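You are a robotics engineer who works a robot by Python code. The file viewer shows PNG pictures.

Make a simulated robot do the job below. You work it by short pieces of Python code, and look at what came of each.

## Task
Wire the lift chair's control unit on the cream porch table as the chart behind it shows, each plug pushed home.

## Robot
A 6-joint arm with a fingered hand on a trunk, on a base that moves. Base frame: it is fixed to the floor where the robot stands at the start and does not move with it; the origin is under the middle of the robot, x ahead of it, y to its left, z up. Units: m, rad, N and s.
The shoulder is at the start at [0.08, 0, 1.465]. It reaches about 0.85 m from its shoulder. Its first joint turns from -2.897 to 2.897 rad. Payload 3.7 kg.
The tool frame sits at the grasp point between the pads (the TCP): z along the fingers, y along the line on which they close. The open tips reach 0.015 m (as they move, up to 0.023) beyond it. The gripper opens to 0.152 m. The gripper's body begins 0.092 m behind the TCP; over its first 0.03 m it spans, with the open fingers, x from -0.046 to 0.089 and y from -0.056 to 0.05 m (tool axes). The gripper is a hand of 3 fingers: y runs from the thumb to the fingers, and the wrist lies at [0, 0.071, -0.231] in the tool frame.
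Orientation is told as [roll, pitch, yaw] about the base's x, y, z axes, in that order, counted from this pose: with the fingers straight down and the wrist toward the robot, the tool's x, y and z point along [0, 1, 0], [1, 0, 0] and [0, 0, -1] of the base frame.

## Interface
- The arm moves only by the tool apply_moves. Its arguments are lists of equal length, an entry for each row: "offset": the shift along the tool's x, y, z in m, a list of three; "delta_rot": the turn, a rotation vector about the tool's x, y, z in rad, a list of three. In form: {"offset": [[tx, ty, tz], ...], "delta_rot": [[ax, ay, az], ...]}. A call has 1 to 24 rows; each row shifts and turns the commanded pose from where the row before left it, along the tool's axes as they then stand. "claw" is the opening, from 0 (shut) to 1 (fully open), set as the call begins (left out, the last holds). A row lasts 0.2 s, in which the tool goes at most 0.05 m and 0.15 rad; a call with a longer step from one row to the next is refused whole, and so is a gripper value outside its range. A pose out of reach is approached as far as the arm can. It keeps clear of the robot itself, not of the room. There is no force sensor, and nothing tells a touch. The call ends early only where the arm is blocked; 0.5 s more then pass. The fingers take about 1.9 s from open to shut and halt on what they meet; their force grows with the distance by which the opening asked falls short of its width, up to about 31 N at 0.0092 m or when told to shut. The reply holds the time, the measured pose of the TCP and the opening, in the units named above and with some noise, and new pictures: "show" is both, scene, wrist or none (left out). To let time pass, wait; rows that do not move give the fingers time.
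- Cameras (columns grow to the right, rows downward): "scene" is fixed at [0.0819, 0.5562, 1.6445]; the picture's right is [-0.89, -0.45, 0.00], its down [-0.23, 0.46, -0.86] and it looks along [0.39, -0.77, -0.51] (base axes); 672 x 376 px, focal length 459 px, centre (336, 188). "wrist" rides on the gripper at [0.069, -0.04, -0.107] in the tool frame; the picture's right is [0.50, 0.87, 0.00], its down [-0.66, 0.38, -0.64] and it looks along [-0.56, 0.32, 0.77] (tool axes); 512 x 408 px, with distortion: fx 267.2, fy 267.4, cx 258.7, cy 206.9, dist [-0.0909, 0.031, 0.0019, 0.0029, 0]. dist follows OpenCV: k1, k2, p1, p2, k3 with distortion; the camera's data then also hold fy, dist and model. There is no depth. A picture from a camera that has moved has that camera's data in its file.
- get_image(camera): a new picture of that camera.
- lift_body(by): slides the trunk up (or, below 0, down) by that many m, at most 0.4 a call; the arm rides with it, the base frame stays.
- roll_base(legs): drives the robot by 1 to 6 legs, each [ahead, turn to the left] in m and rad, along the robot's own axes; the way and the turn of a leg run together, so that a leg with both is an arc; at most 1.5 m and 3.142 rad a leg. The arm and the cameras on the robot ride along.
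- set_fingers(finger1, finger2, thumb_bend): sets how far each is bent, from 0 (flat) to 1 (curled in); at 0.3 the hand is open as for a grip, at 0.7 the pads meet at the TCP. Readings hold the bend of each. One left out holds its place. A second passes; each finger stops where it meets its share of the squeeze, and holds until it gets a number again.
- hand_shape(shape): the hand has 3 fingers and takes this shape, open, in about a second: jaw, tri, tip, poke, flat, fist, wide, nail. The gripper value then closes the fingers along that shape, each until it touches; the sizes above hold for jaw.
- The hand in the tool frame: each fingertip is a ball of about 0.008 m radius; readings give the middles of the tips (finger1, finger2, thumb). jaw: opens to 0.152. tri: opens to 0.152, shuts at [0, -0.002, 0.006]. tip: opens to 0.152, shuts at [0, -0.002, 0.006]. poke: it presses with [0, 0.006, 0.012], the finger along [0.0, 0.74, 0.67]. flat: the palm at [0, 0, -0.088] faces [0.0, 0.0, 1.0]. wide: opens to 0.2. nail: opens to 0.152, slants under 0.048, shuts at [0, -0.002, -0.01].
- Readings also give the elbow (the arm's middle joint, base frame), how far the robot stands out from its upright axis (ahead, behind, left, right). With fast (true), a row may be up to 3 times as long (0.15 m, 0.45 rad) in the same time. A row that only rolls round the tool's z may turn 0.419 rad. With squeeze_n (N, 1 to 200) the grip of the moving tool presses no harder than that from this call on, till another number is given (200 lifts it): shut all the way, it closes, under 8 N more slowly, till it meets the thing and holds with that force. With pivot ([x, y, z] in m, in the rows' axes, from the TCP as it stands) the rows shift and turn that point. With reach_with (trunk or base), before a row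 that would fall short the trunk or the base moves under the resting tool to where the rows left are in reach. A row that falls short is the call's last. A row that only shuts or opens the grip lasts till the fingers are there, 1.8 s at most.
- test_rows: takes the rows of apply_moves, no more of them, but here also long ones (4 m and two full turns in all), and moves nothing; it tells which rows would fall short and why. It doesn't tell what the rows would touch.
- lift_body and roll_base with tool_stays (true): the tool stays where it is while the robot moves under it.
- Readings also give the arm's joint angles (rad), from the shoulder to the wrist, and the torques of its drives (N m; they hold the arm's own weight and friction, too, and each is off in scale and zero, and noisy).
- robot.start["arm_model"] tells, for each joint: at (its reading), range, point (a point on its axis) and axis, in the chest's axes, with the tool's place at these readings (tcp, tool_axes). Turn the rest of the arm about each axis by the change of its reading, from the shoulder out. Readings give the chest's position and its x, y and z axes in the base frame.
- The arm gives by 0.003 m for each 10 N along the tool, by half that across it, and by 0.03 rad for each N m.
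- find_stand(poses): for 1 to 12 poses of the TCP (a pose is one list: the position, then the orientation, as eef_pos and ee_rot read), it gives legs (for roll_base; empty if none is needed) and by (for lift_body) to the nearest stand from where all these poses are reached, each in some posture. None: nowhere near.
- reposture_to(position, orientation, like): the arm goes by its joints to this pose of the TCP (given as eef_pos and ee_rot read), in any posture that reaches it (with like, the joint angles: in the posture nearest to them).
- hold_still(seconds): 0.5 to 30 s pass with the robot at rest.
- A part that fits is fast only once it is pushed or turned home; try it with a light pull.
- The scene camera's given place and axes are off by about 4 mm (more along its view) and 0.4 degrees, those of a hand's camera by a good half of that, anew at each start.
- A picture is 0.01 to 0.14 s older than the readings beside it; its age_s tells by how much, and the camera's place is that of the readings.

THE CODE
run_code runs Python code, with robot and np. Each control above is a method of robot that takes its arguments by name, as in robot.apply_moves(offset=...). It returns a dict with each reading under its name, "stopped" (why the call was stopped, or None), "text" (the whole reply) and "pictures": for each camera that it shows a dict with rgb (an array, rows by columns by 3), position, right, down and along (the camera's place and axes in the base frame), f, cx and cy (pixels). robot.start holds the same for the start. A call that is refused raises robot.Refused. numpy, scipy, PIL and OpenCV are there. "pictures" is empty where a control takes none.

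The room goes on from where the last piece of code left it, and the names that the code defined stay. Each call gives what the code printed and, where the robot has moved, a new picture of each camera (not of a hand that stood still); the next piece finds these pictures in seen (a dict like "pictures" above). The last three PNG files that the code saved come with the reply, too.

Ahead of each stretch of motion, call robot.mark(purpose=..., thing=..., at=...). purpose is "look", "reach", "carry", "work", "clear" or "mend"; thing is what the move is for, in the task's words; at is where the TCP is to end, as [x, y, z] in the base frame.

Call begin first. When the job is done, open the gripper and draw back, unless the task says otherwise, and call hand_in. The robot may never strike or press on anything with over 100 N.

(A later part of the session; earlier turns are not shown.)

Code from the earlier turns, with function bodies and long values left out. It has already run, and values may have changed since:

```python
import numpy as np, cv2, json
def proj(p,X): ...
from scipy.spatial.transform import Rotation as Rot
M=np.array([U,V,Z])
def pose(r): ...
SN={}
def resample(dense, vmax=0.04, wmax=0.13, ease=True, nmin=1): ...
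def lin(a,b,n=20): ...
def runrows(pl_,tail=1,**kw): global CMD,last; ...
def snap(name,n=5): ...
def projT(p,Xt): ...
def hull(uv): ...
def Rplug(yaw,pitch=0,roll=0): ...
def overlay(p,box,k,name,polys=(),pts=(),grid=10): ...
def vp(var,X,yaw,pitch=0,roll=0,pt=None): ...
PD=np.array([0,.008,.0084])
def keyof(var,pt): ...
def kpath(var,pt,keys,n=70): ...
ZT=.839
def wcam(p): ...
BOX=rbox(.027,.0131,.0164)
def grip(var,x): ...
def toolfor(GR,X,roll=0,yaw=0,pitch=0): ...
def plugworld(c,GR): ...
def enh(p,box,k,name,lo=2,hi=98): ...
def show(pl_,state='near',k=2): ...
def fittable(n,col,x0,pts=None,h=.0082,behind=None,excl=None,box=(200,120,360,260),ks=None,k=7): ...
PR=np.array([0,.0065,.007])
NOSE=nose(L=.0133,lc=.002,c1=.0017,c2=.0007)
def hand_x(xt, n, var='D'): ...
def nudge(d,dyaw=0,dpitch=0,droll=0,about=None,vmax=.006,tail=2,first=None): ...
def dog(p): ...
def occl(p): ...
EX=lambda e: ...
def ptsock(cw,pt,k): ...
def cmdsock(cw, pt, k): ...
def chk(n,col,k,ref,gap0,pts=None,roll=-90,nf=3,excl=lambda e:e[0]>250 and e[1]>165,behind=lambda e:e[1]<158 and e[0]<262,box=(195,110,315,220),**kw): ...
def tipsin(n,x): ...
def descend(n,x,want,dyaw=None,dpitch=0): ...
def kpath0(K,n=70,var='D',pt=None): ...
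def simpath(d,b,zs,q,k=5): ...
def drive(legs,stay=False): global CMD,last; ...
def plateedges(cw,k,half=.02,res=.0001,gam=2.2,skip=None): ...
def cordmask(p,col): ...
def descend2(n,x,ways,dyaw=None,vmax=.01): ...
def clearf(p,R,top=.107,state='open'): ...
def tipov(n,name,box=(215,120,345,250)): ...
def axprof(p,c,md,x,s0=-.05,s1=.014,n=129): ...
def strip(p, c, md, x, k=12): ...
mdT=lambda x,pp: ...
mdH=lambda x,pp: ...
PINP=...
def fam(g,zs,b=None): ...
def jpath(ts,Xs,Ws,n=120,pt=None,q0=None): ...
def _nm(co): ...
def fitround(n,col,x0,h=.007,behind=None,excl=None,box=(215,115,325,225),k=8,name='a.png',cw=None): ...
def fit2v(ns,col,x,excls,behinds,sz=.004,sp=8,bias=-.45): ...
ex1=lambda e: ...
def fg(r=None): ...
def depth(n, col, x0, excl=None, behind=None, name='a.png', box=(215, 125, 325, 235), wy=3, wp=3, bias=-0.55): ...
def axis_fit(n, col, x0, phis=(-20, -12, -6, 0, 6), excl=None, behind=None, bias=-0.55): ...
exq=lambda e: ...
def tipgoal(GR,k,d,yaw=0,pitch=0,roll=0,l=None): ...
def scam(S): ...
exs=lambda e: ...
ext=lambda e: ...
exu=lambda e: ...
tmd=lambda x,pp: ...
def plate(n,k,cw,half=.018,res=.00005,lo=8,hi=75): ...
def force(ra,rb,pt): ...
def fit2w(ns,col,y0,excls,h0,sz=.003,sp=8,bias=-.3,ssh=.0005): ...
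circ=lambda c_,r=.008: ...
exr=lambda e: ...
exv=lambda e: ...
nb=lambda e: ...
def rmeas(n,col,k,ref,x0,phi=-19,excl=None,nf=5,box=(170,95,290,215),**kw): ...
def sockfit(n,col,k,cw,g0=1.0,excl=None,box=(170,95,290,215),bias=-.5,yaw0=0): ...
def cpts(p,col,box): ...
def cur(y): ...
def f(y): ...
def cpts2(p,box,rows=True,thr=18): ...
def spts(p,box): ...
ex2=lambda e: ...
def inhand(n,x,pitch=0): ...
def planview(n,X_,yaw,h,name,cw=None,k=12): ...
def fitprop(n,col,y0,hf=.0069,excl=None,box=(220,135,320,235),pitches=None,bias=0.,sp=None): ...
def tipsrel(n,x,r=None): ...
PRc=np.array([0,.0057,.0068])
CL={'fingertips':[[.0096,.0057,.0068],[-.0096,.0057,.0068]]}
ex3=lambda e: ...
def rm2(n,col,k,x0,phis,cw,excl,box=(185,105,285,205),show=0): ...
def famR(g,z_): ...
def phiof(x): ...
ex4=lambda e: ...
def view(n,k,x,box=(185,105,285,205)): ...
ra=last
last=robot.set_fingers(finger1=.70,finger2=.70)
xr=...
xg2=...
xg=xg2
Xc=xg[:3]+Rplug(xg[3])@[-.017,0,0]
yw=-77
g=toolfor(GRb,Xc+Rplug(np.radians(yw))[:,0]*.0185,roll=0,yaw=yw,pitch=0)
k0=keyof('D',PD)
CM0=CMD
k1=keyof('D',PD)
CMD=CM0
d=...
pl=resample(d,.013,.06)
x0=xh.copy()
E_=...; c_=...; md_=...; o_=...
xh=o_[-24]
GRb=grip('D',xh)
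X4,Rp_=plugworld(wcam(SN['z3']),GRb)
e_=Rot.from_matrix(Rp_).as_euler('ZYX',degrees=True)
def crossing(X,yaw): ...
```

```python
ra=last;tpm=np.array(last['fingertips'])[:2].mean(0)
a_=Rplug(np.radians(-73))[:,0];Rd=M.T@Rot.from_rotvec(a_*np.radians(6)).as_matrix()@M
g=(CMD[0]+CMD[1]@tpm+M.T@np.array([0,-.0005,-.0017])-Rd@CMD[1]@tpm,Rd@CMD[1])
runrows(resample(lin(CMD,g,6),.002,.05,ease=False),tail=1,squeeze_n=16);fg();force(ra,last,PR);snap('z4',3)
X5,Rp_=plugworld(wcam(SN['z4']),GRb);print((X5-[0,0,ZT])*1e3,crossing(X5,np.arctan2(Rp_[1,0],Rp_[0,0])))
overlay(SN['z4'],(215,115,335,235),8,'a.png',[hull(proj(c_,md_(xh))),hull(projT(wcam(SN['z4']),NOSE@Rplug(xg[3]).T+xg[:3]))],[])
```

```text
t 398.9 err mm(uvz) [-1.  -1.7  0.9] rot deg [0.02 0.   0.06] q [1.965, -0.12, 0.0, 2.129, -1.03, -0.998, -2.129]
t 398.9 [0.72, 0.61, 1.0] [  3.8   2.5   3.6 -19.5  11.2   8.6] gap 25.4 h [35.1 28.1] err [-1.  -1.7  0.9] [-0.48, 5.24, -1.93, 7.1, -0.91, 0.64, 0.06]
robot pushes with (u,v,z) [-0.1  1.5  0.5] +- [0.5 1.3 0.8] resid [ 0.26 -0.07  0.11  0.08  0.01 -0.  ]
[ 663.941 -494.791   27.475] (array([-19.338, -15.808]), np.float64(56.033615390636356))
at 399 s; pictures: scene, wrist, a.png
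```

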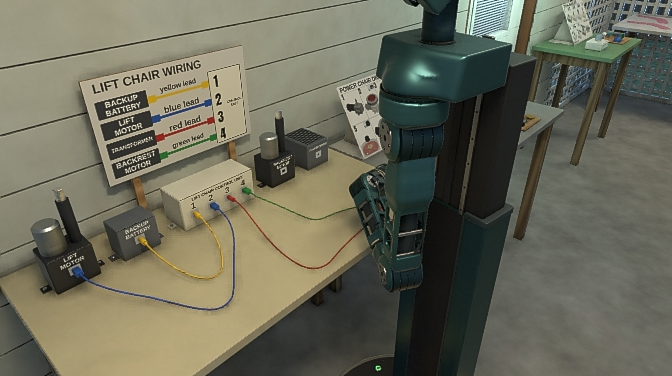

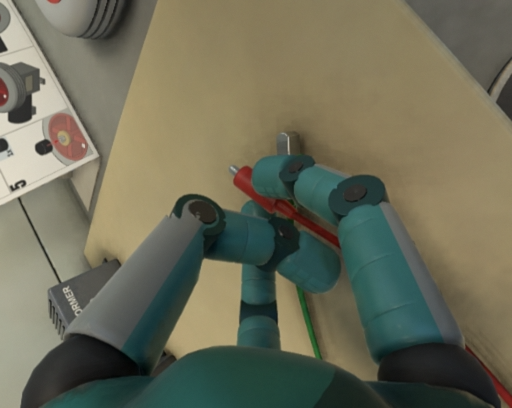

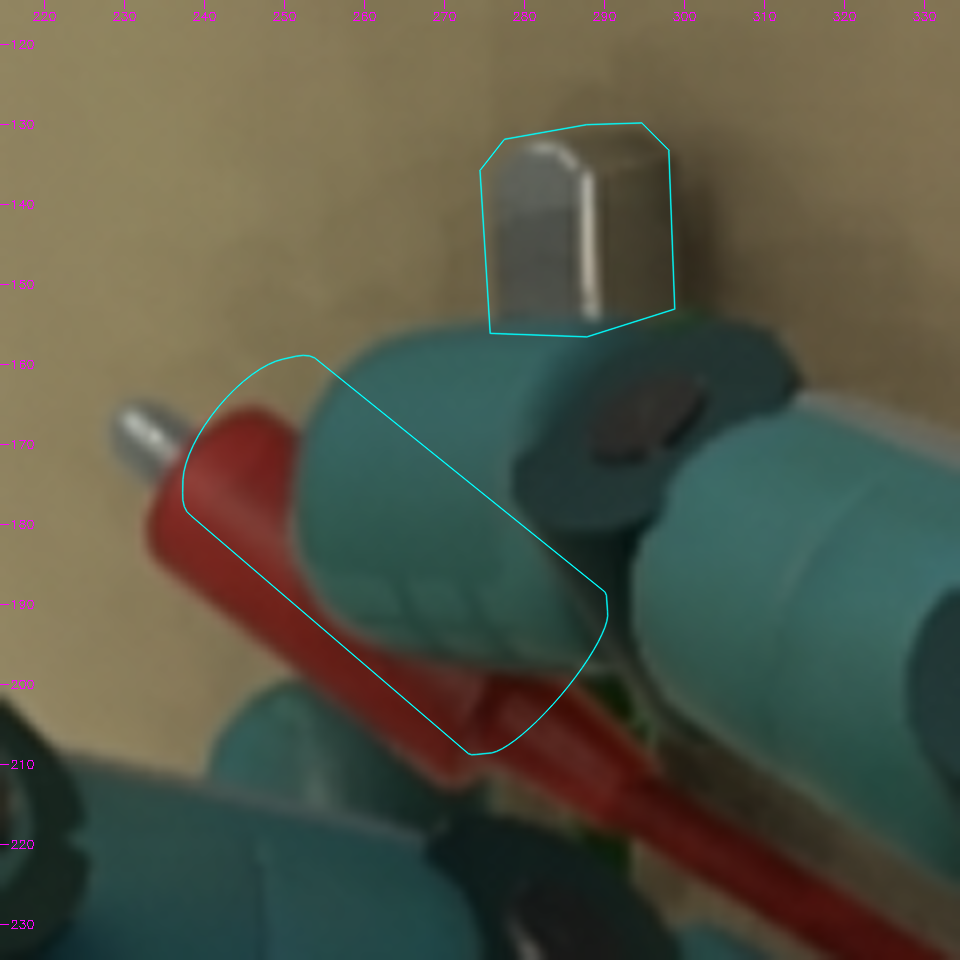

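```python
snap('z5',8);x0=xh.copy();x0[1]+=.004;x0[3]+=np.radians(4);x0[2]+=.001
o_,c_,md_,E_=axis_fit('z5','r',x0,phis=(-27,-24,-21,-18),excl=lambda e:(e[0]>250 and e[1]<200 and e[1]>167) or e[0]>273,behind=nb,bias=-.45)
for ph in o_:
    X5,Rp_=plugworld(wcam(SN['z5']),grip('D',o_[ph]));print(ph,np.round((X5-[0,0,ZT])*1e3,1),np.round(Rot.from_matrix(Rp_).as_euler('ZYX',degrees=True),1),crossing(X5,np.arctan2(Rp_[1,0],Rp_[0,0])))
overlay(SN['z5'],(215,125,335,245),8,'a.png',[hull(proj(c_,md_(o_[-24]))),hull(proj(c_,md_(o_[-24],PINP)))],list(E_));enh(SN['z5'],(200,110,360,270),6,'c.png')
pp,R_=pose(last);print([np.round((M@(pp+R_@np.array(t))-xg[:3])@Rplug(xg[3])*1e3+[0,0,8.2],1) for t in last['fingertips'][:2]])
```

```text
-27 cost 0.2 front [ 18.5  10.1 -13.3] tip [ 27.7  11.8 -13.6] yaw,pitch [10.4 -1.7] skew -1.8 tips [[-20.7, -10.4, 8.3], [-19.9, 13.2, -1.0]] pin shows 5.2
-24 cost 0.38 front [ 18.3   9.6 -12.4] tip [ 27.6  11.1 -12.2] yaw,pitch [9.1 1.1] skew 0.5 tips [[-19.8, -10.3, 8.4], [-20.0, 13.3, -0.9]] pin shows 5.7
-21 cost 0.8 front [ 18.2   9.1 -11.6] tip [ 27.5  10.3 -10.9] yaw,pitch [7.7 3.8] skew 2.8 tips [[-19.0, -10.3, 8.5], [-20.2, 13.3, -0.8]] pin shows 6.3
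-18 cost 1.51 front [ 18.1   8.6 -10.7] tip [27.4  9.6 -9.6] yaw,pitch [6.3 6.6] skew 5.1 tips [[-18.2, -10.3, 8.5], [-20.5, 13.2, -0.6]] pin shows 6.8
-27 [ 669.3 -494.3   28. ] [-68.5  -1.9   5.5] (array([-22.841, -19.962]), np.float64(60.70110706282545))
-24 [ 668.7 -494.3   28.8] [-70.1  -4.5   5.6] (array([-22.592, -20.033]), np.float64(59.104073725643985))
-21 [ 668.1 -494.2   29.6] [-71.8  -7.2   5.7] (array([-22.387, -20.122]), np.float64(57.447418180133354))
-18 [ 667.5 -494.2   30.4] [-73.5  -9.7   5.8] (array([-22.226, -20.233]), np.float64(55.719385419796176))
[array([-10. ,  -3.5,  35. ]), array([-30.7,   9.3,  28. ])]
at 399 s; pictures: a.png, c.png
```

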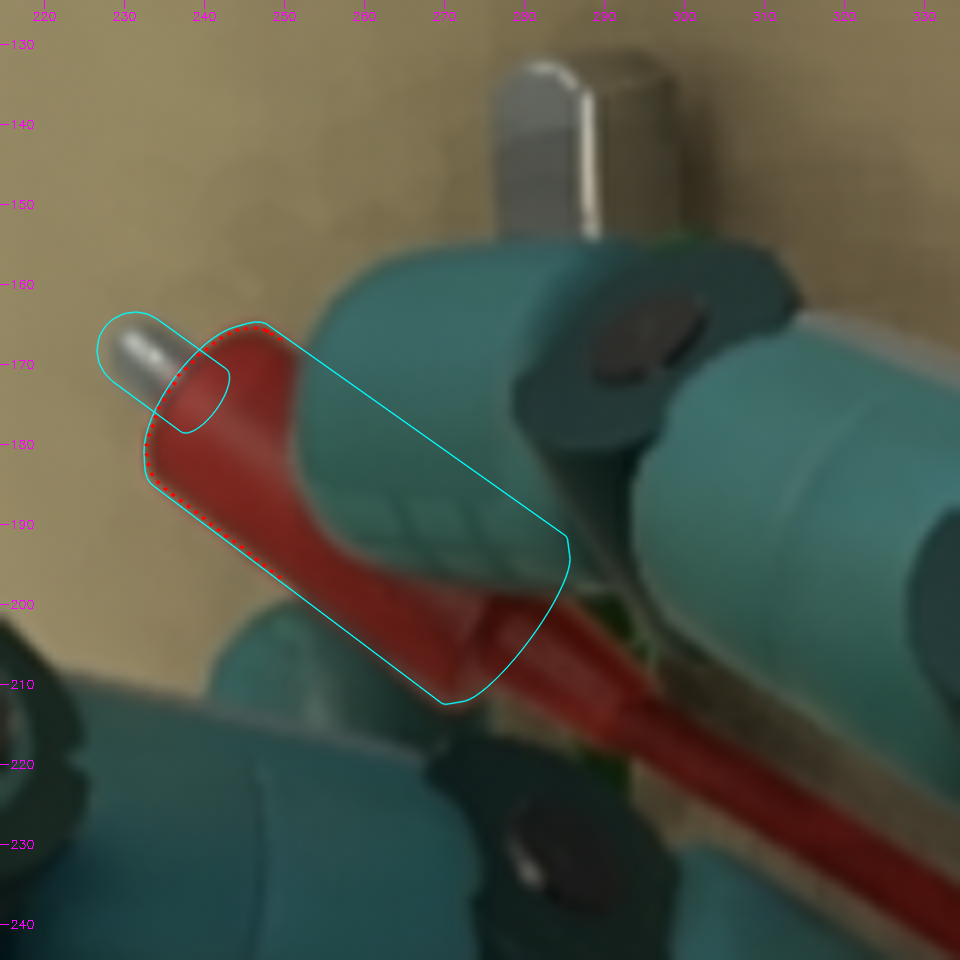

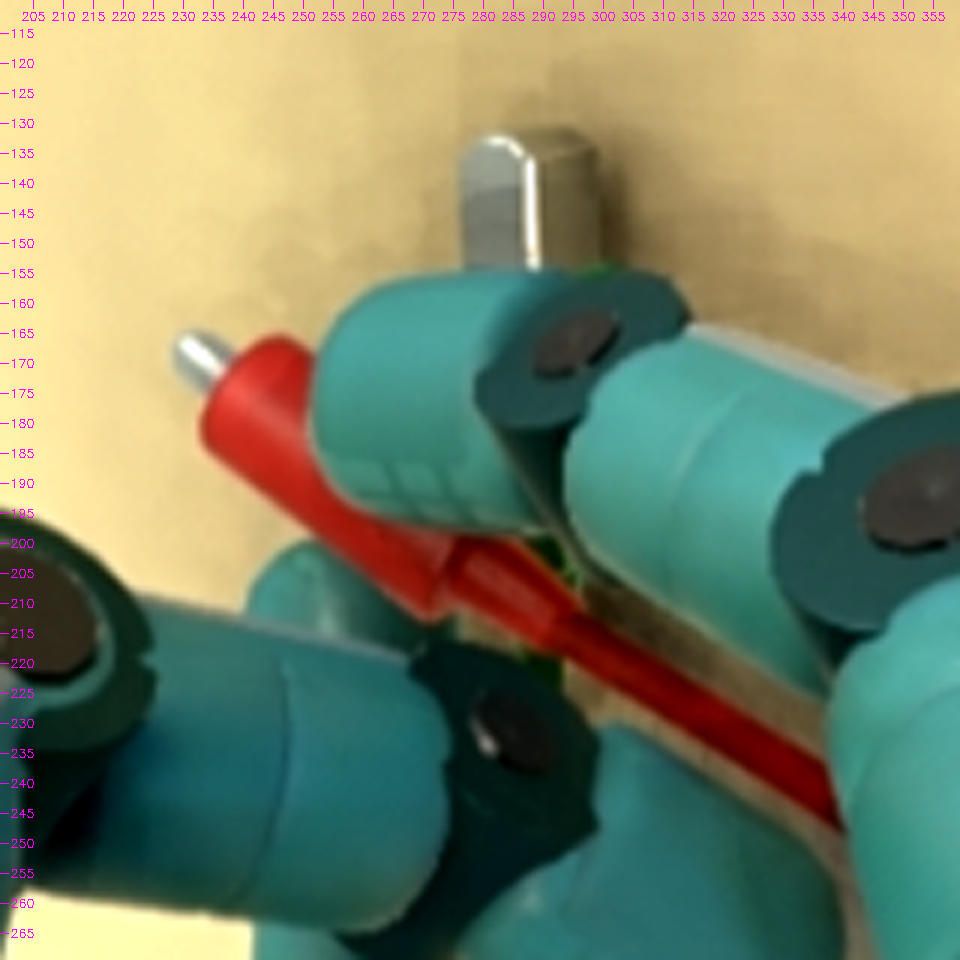

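```python
dd=Rplug(xg[3])@[-.1,-2.9,0]+[0,0,-.6];print(dd)
nudge(dd,vmax=.003,tail=1);fg();force(ra,last,PR);snap('z6',3);xh=o_[-27];GRb=grip('D',xh)
X5,Rp_=plugworld(wcam(SN['z6']),GRb);cr=crossing(X5,np.arctan2(Rp_[1,0],Rp_[0,0]));print((X5-[0,0,ZT])*1e3,cr)
overlay(SN['z6'],(215,115,335,235),8,'b.png',[hull(proj(c_,md_(xh))),hull(projT(wcam(SN['z6']),NOSE@Rplug(xg[3]).T+xg[:3]))],[])
```

```text
[-2.184  1.911 -0.6  ]
t 399.4 err mm(uvz) [-1.5 -2.3  0.8] rot deg [-0.15 -0.02  0.06] q [1.962, -0.129, 0.0, 2.133, -1.037, -1.0, -2.122]
t 399.4 [0.72, 0.61, 1.0] [  3.8   2.5   3.6 -19.5  11.2   8.6] gap 25.4 h [34.4 27.4] err [-1.5 -2.3  0.8] [-0.77, 5.2, -1.98, 7.1, -1.01, 0.54, 0.07]
robot pushes with (u,v,z) [-0.5  2.2  0.8] +- [0.5 1.3 0.8] resid [ 0.04  0.03  0.02 -0.02 -0.04  0.03]
[ 666.887 -493.033   27.808] (array([-19.744, -17.904]), np.float64(60.651156874800556))
at 399 s; pictures: scene, wrist, b.png
```

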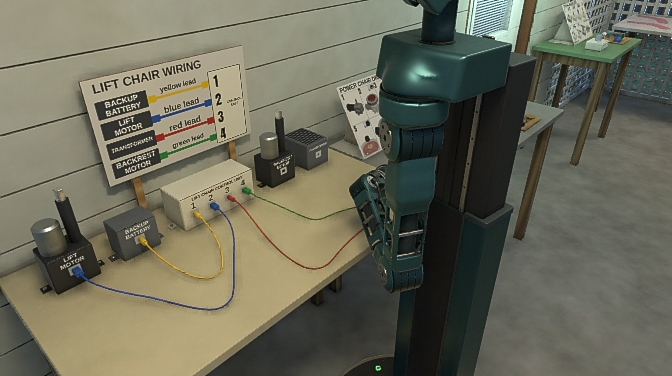

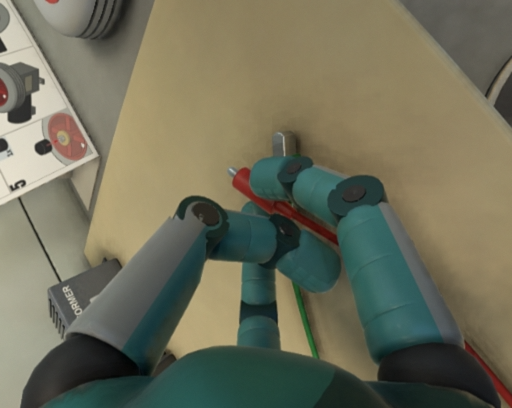

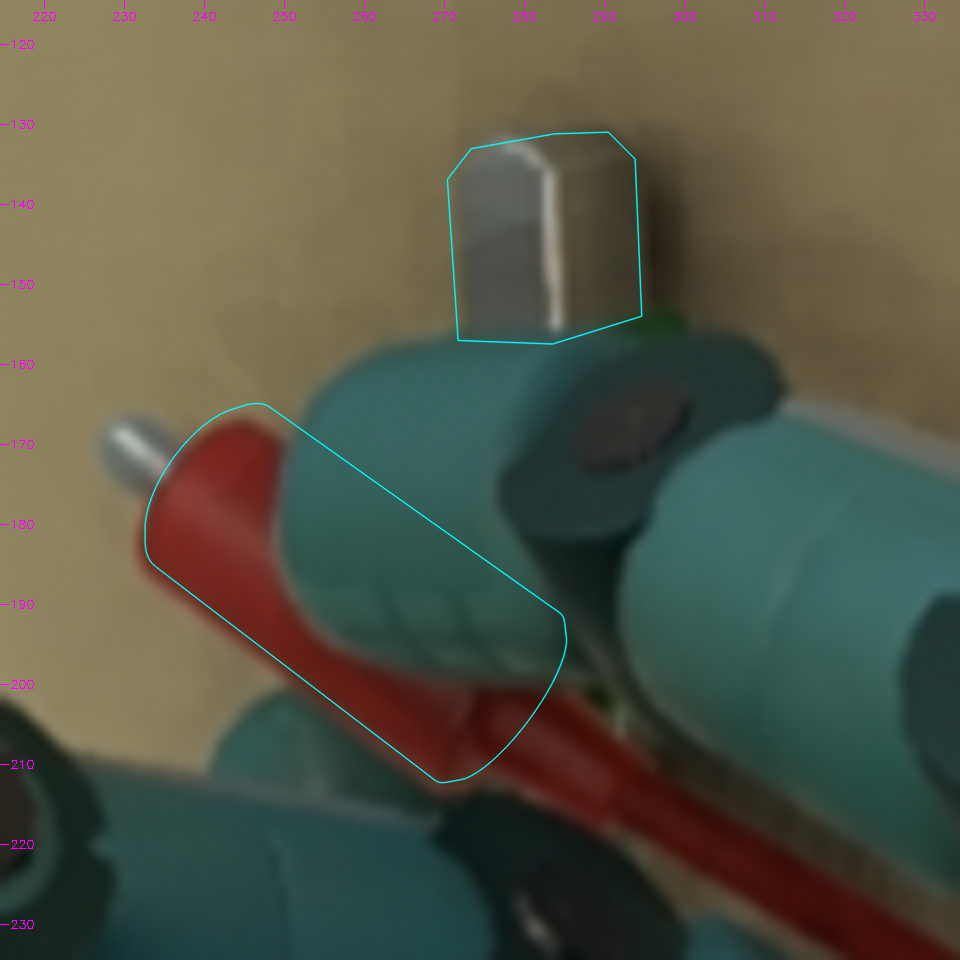

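```python
last=robot.set_fingers(finger1=.645,finger2=.605);fg();force(ra,last,PR);snap('z7',6)
enh(SN['z7'],(200,110,360,270),6,'c.png')
xp=fitprop('z7','r',(X5[0]+.001,X5[1],-68,0),hf=.0245,excl=lambda e:(e[0]>270 and e[1]<197) or e[0]>274 and e[1]>195,bias=-.45,sp=1.5,box=(215,135,315,235))
```

```text
t 400.6 [0.64, 0.6, 1.0] [ 17.9   9.5   6.  -23.2  12.9   6. ] gap 41.2 h [26.5 28.7] err [-1.3 -2.4  0.8] [-0.54, 5.42, -1.91, 6.8, -0.94, 0.56, 0.02]
robot pushes with (u,v,z) [-0.2  0.9 -0.1] +- [0.5 1.3 0.8] resid [ 0.03  0.23  0.02  0.06 -0.01 -0.02]
front [ 0.662 -0.494  0.864] yaw,pitch [-82.    0.2] 72 2.54
tips [[-21.1, -24.4, 2.2], [-25.9, 16.5, 4.3]]
at 401 s; pictures: scene, wrist, c.png, a.png
```

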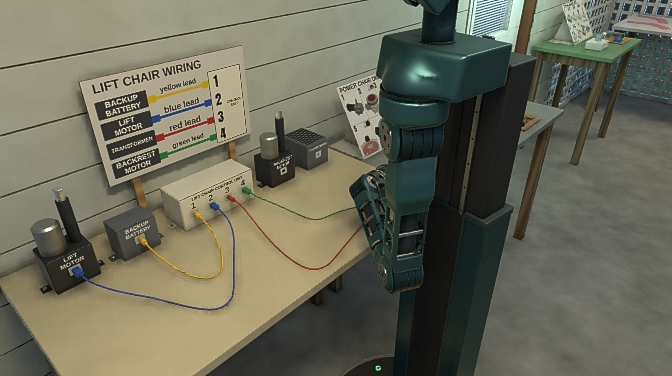

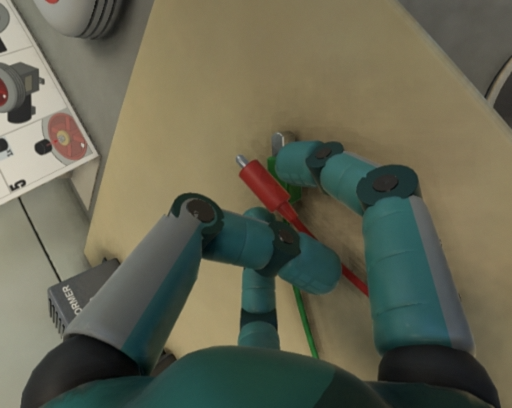

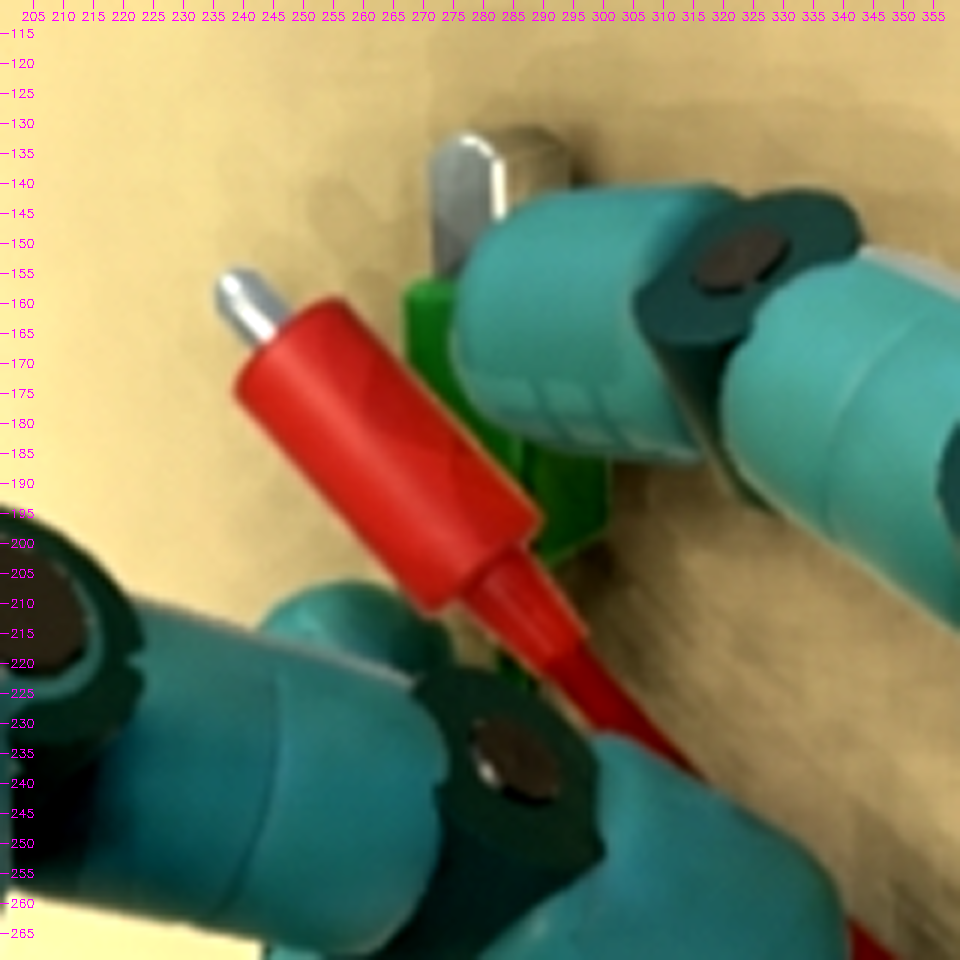

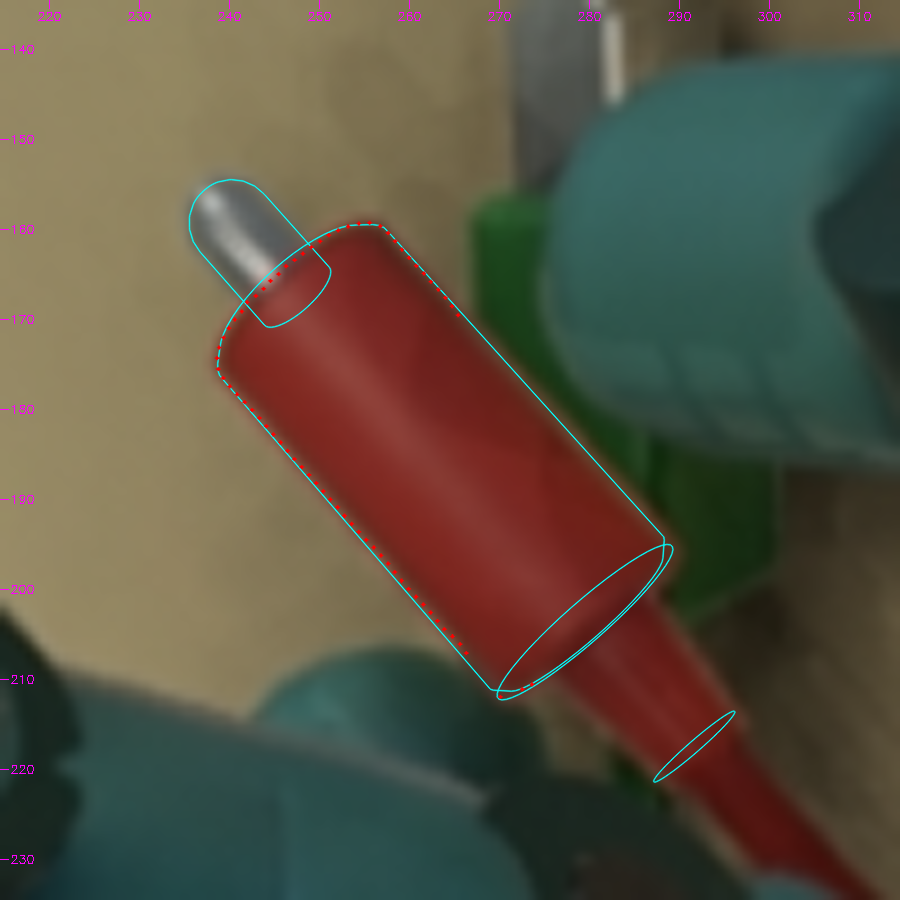

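```python
xp=fitprop('z7','r',(xp[0],xp[1],-82,0),hf=.025,excl=lambda e:(e[0]>270 and e[1]<197) or e[0]>274 and e[1]>195,bias=-.45,sp=1.5,box=(215,135,315,235))
Xr=xp[:3]+Rplug(xp[3],0)@[-.0393,0,.0006];print((Xr-[0,0,ZT])*1e3)
k0=keyof('D',PRc);print(k0)
robot.mark(purpose='reach',thing='red plug, behind its shoulder',at=vp('D',Xr,-93,6,0,pt=PRc)[0].tolist())
d=kpath('D',PRc,[(*(k0[:3]*.65+Xr*.35+[.001,0,.0025]),-84,4,4),(*(Xr+[0.001,0.001,.004]),-93,6,0)])
pl=resample(d,.006,.05);tps=np.array(last['fingertips'])[:2]
for p_,R_ in pl:
    W_=(tps@R_.T+p_)@M.T;print(np.round((W_-xp[:3])@Rplug(xp[3])*1e3+[0,0,25],1).tolist(),np.round((W_-xg[:3])@Rplug(xg[3])*1e3+[0,0,8.2],1).tolist())
```

```text
front [ 0.662 -0.494  0.864] yaw,pitch [-81.9   0.3] 71 2.15
tips [[-20.9, -24.0, 1.7], [-25.6, 16.9, 3.8]]
[ 656.353 -454.912   25.6  ]
[  0.655  -0.474   0.868 -79.179   2.502   6.077]
[[-23.2, -21.9, 25.7], [-27.9, 19.0, 27.9]] [[-4.1, -18.1, 25.6], [-37.4, 6.2, 27.8]]
[[-24.9, -21.2, 26.2], [-28.9, 19.8, 28.0]] [[-5.8, -18.9, 26.1], [-38.6, 6.0, 27.9]]
[[-28.4, -20.0, 27.1], [-30.8, 21.1, 28.2]] [[-9.0, -20.6, 27.0], [-40.9, 5.5, 28.1]]
[[-32.5, -18.9, 27.5], [-33.1, 22.3, 27.8]] [[-12.6, -22.9, 27.4], [-43.3, 4.7, 27.7]]
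[[-36.7, -17.9, 27.8], [-35.4, 23.3, 27.3]] [[-16.1, -25.3, 27.7], [-45.6, 3.6, 27.2]]
[[-40.9, -17.0, 27.9], [-37.9, 24.1, 26.6]] [[-19.7, -27.7, 27.8], [-47.9, 2.4, 26.5]]
[[-44.8, -16.2, 27.7], [-40.1, 24.8, 25.7]] [[-23.0, -30.1, 27.6], [-49.9, 1.1, 25.6]]
[[-46.8, -15.8, 27.5], [-41.3, 25.0, 25.2]] [[-24.6, -31.3, 27.4], [-50.8, 0.4, 25.1]]
at 401 s; pictures: a.png
```

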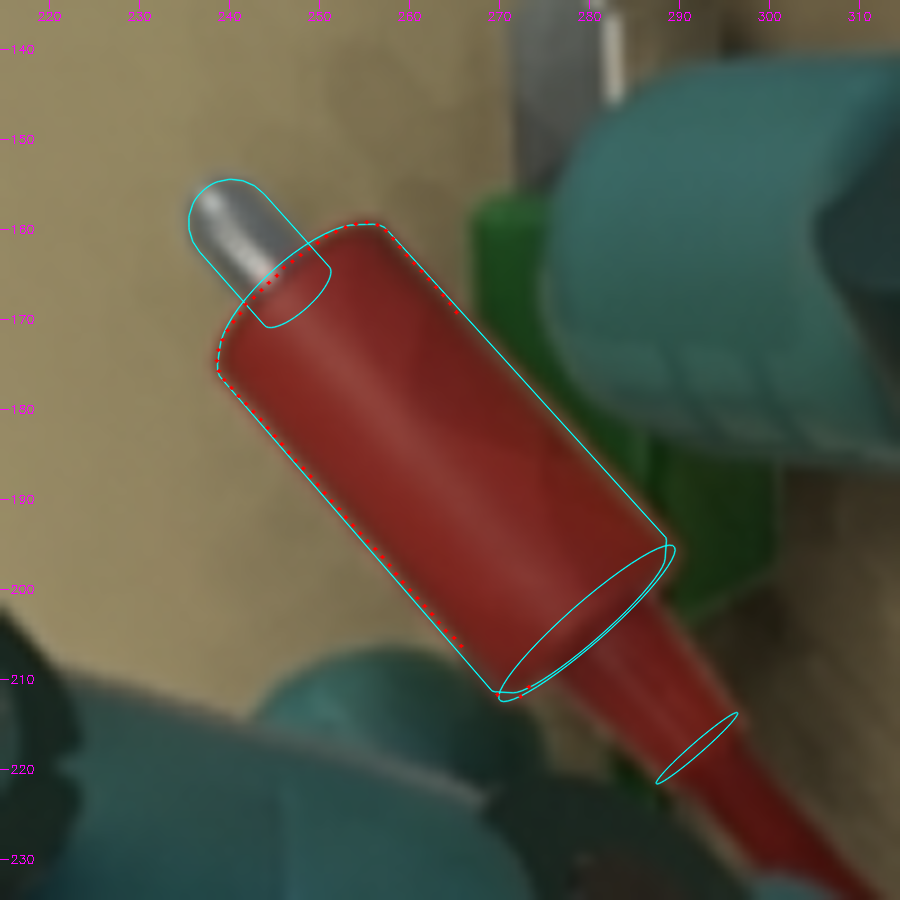

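```python
runrows(pl,tail=0);last=robot.set_fingers(finger1=.657,finger2=.657);fg();snap('z8',6)
xp2=fitprop('z8','r',(xp[0],xp[1],-82,0),hf=.025,excl=lambda e:e[0]>255 and e[1]>160,bias=-.45,sp=1,box=(195,115,305,225))
print(tipsrel('z8',xp2,CL),tipsrel('z8',xp,CL));enh(SN['z8'],(190,110,340,260),6,'c.png')
y2w=fit2w(['z7','z8'],'r',xp2,[lambda e:(e[0]>270 and e[1]<197) or e[0]>274 and e[1]>195,lambda e:e[0]>255 and e[1]>160],.025,sz=.003,sp=3,bias=-.45);print(tipsrel('z8',y2w,CL))
```

```text
t 402.5 err mm(uvz) [-1.8 -1.3 -1.2] rot deg [ 0.05 -0.09  0.07] q [1.737, -0.002, 0.0, 1.958, -1.37, -1.374, -1.99]
t 403.4 [0.65, 0.65, 1.0] [ 16.6   8.8   6.1 -15.9   9.1   5.4] gap 32.5 h [26.8 27.1] err [-1.6 -1.5 -1.2] [-0.63, 6.68, -1.87, 6.46, -1.19, 0.36, 0.01]
front [ 0.66  -0.494  0.864] yaw,pitch [-82.3   0.1] 72 0.95
tips [[-44.4, -14.6, 2.4], [-39.1, 17.4, 2.7]]
[[-40.4, -8.2, 4.0], [-36.9, 10.6, 4.0]] [[-40.9, -9.9, 4.1], [-37.2, 8.9, 4.1]]
front [ 0.659 -0.493  0.865] h 26.1 yaw,pitch [-82.957   2.014] shift [ 0.913 -0.215  0.778] 3.04
[[-39.5, -8.3, 4.2], [-36.2, 10.7, 4.1]]
at 403 s; pictures: scene, wrist, c.png, a.png, b.png
```

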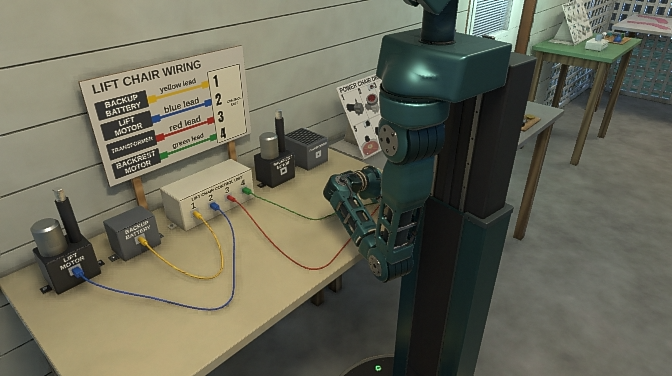

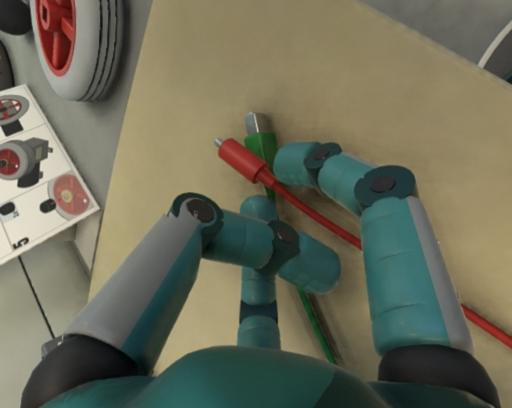

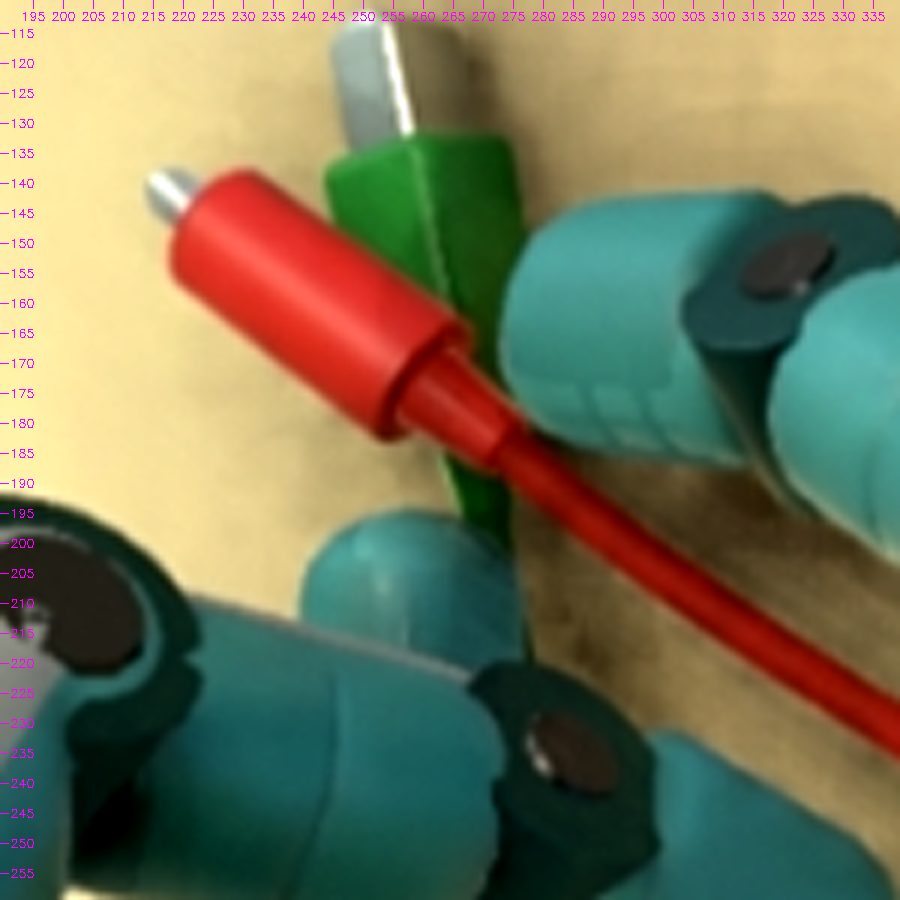

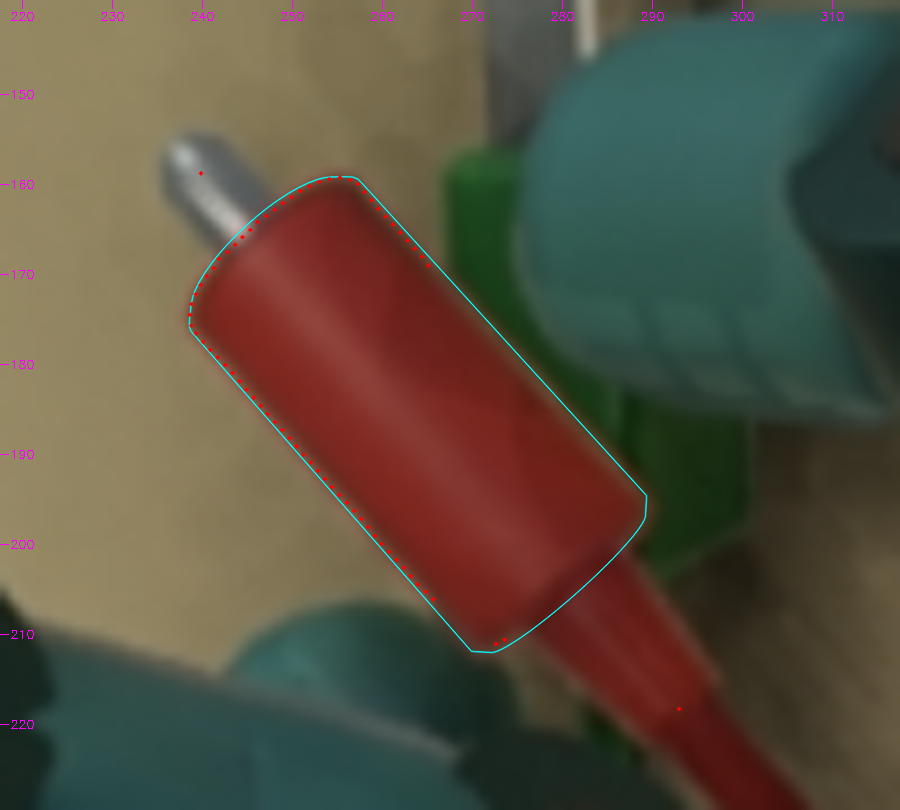

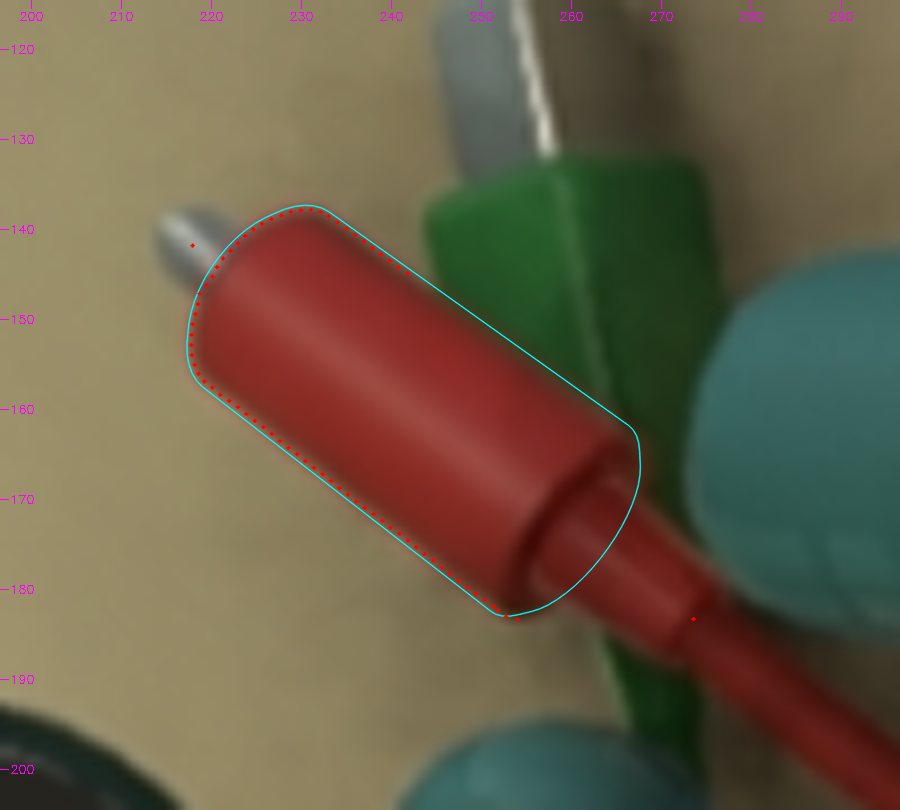

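```python
ra=last
dd=Rplug(np.radians(-82))@[-.7,-1.2,0]+[0,0,-4.0]
nudge(dd,first=dd*[1,1,.5],vmax=.004,tail=1);fg();force(ra,last,PR);snap('z9',6)
xp3=fitprop('z9','r',(xp2[0],xp2[1],-82.3,0),hf=.025,excl=lambda e:e[0]>250 and e[1]>160,bias=-.45,sp=1,box=(195,115,305,225))
print(tipsrel('z9',xp3,CL),tipsrel('z9',y2w,CL))
```

```text
t 404.1 err mm(uvz) [-1.4  0.7 -0.9] rot deg [ 0.11 -0.05  0.09] q [1.735, -0.01, 0.0, 1.948, -1.375, -1.372, -1.97]
t 404.1 [0.65, 0.65, 1.0] [ 16.6   8.8   6.1 -15.9   9.1   5.4] gap 32.5 h [23.1 23.4] err [-1.4  0.7 -0.9] [-0.83, 6.46, -1.89, 6.35, -1.25, 0.28, 0.01]
robot pushes with (u,v,z) [-0.2  0.4  0.1] +- [0.4 1.2 0.7] resid [-0.14 -0.11 -0.11 -0.08 -0.02  0.02]
front [ 0.66  -0.493  0.864] yaw,pitch [-82.4   0.4] 75 2.87
tips [[-45.7, -16.5, -1.7], [-40.5, 15.6, -1.4]]
[[-41.7, -10.1, -0.0], [-38.3, 8.7, -0.0]] [[-41.2, -9.6, 0.0], [-37.9, 9.3, -0.1]]
at 404 s; pictures: scene, wrist, a.png
```

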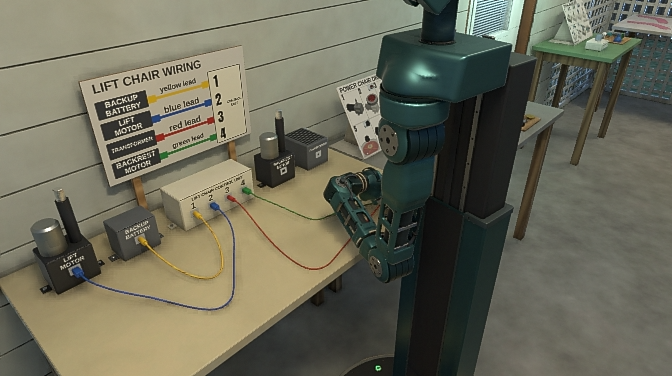

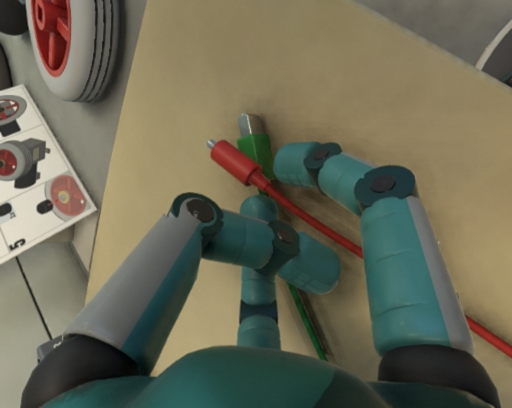

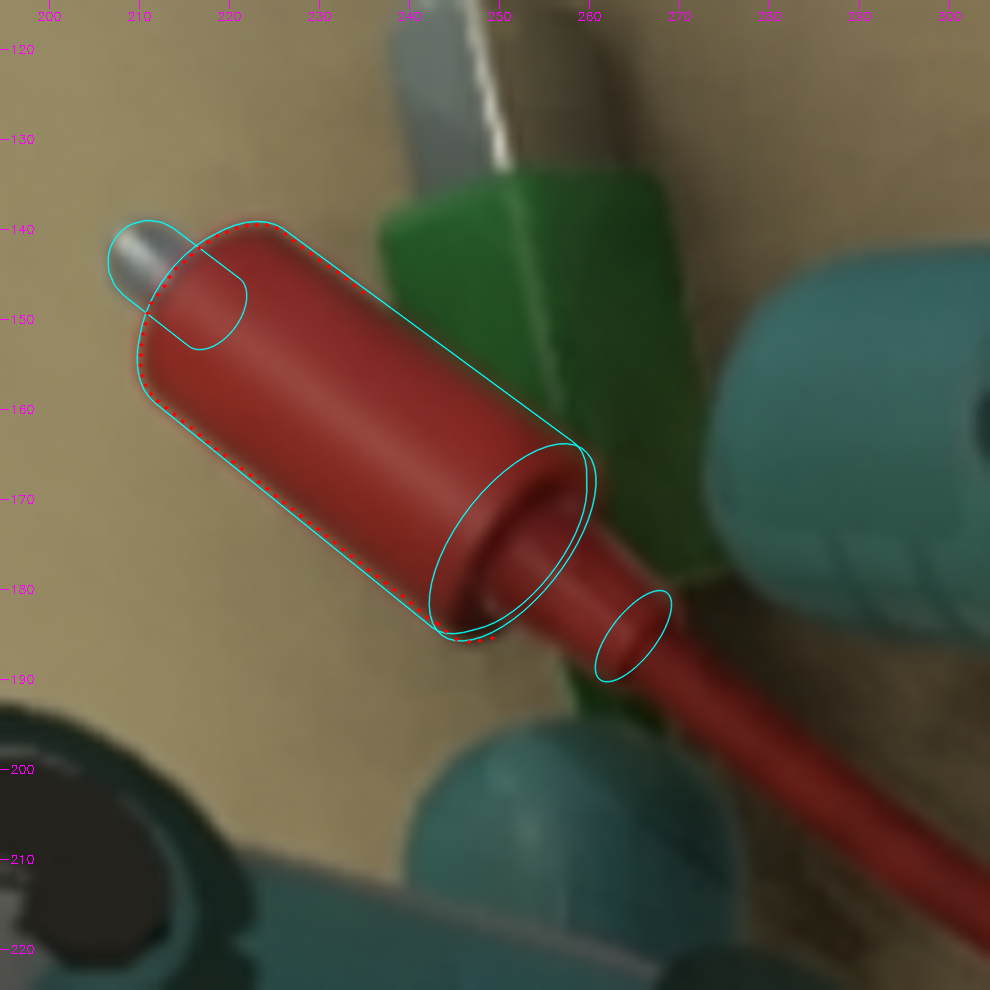

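```python
robot.mark(purpose='reach',thing="red lead's second plug",at=[float(v) for v in CMD[0]])
last=robot.set_fingers(finger1=.715,finger2=.715)
print(last['text'][:900])
n='z10';snap(n)
xp4=fitprop(n,'r',(xp3[0]-.003,xp3[1],-88,0),hf=.025,excl=lambda e:e[0]>248 and e[1]>155,bias=-.45,sp=1,box=(195,105,305,215))
xh=inhand(n,xp4,xp4[4]);print(xh)
fg()
```

```text
t: 405.4
eef_pos: [0.5136, -0.6079, 0.8726]
ee_rot: [-0.001, 0.764, 1.254]
opening: 0.04
shape: fingers
bend: [0.69, 0.69, 1.0]
fingertips: [[0.0089, 0.0052, 0.0074], [-0.009, 0.0052, 0.0069], [-0.0003, 0.0281, -0.0412]]
joint angles: [1.735, -0.009, 0.0, 1.948, -1.374, -1.372, -1.972]
joint torques: [-0.43, 6.68, -1.91, 6.4, -1.24, 0.38, 0.02]
elbow: [0.3612, -0.2686, 0.9301]
trunk travel left (down, up): [-0.629, 0.211]
robot x, y, heading: [0.3033, -0.3271, 1.164]
stands out: [0.268, 0.268, 0.304, 0.353]
chest position: [0.304, -0.3259, 1.2704]
chest axes: [[0.3981, 0.9174, 0.0], [-0.9174, 0.3981, 0.0001], [0.0001, -0.0001, 1.0]]
front [ 0.659 -0.494  0.864] yaw,pitch [-82.2   0.2] 74 1.68
tips [[-41.9, -7.9, -0.2], [-38.9, 9.7, 0.2]]
[ 0.04   0.007 -0.013  0.187 -0.096  0.   ]
t 405.4 [0.69, 0.69, 1.0] [ 8.9  5.2  7.4 -9.   5.2  6.9] gap 17.9 h [24.7 25. ] err [-1.1  0.8 -0.9] [-0.43, 6.68, -1.91, 6.4, -1.24, 0.38, 0.02]
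at 405 s; pictures: scene, wrist, a.png
```

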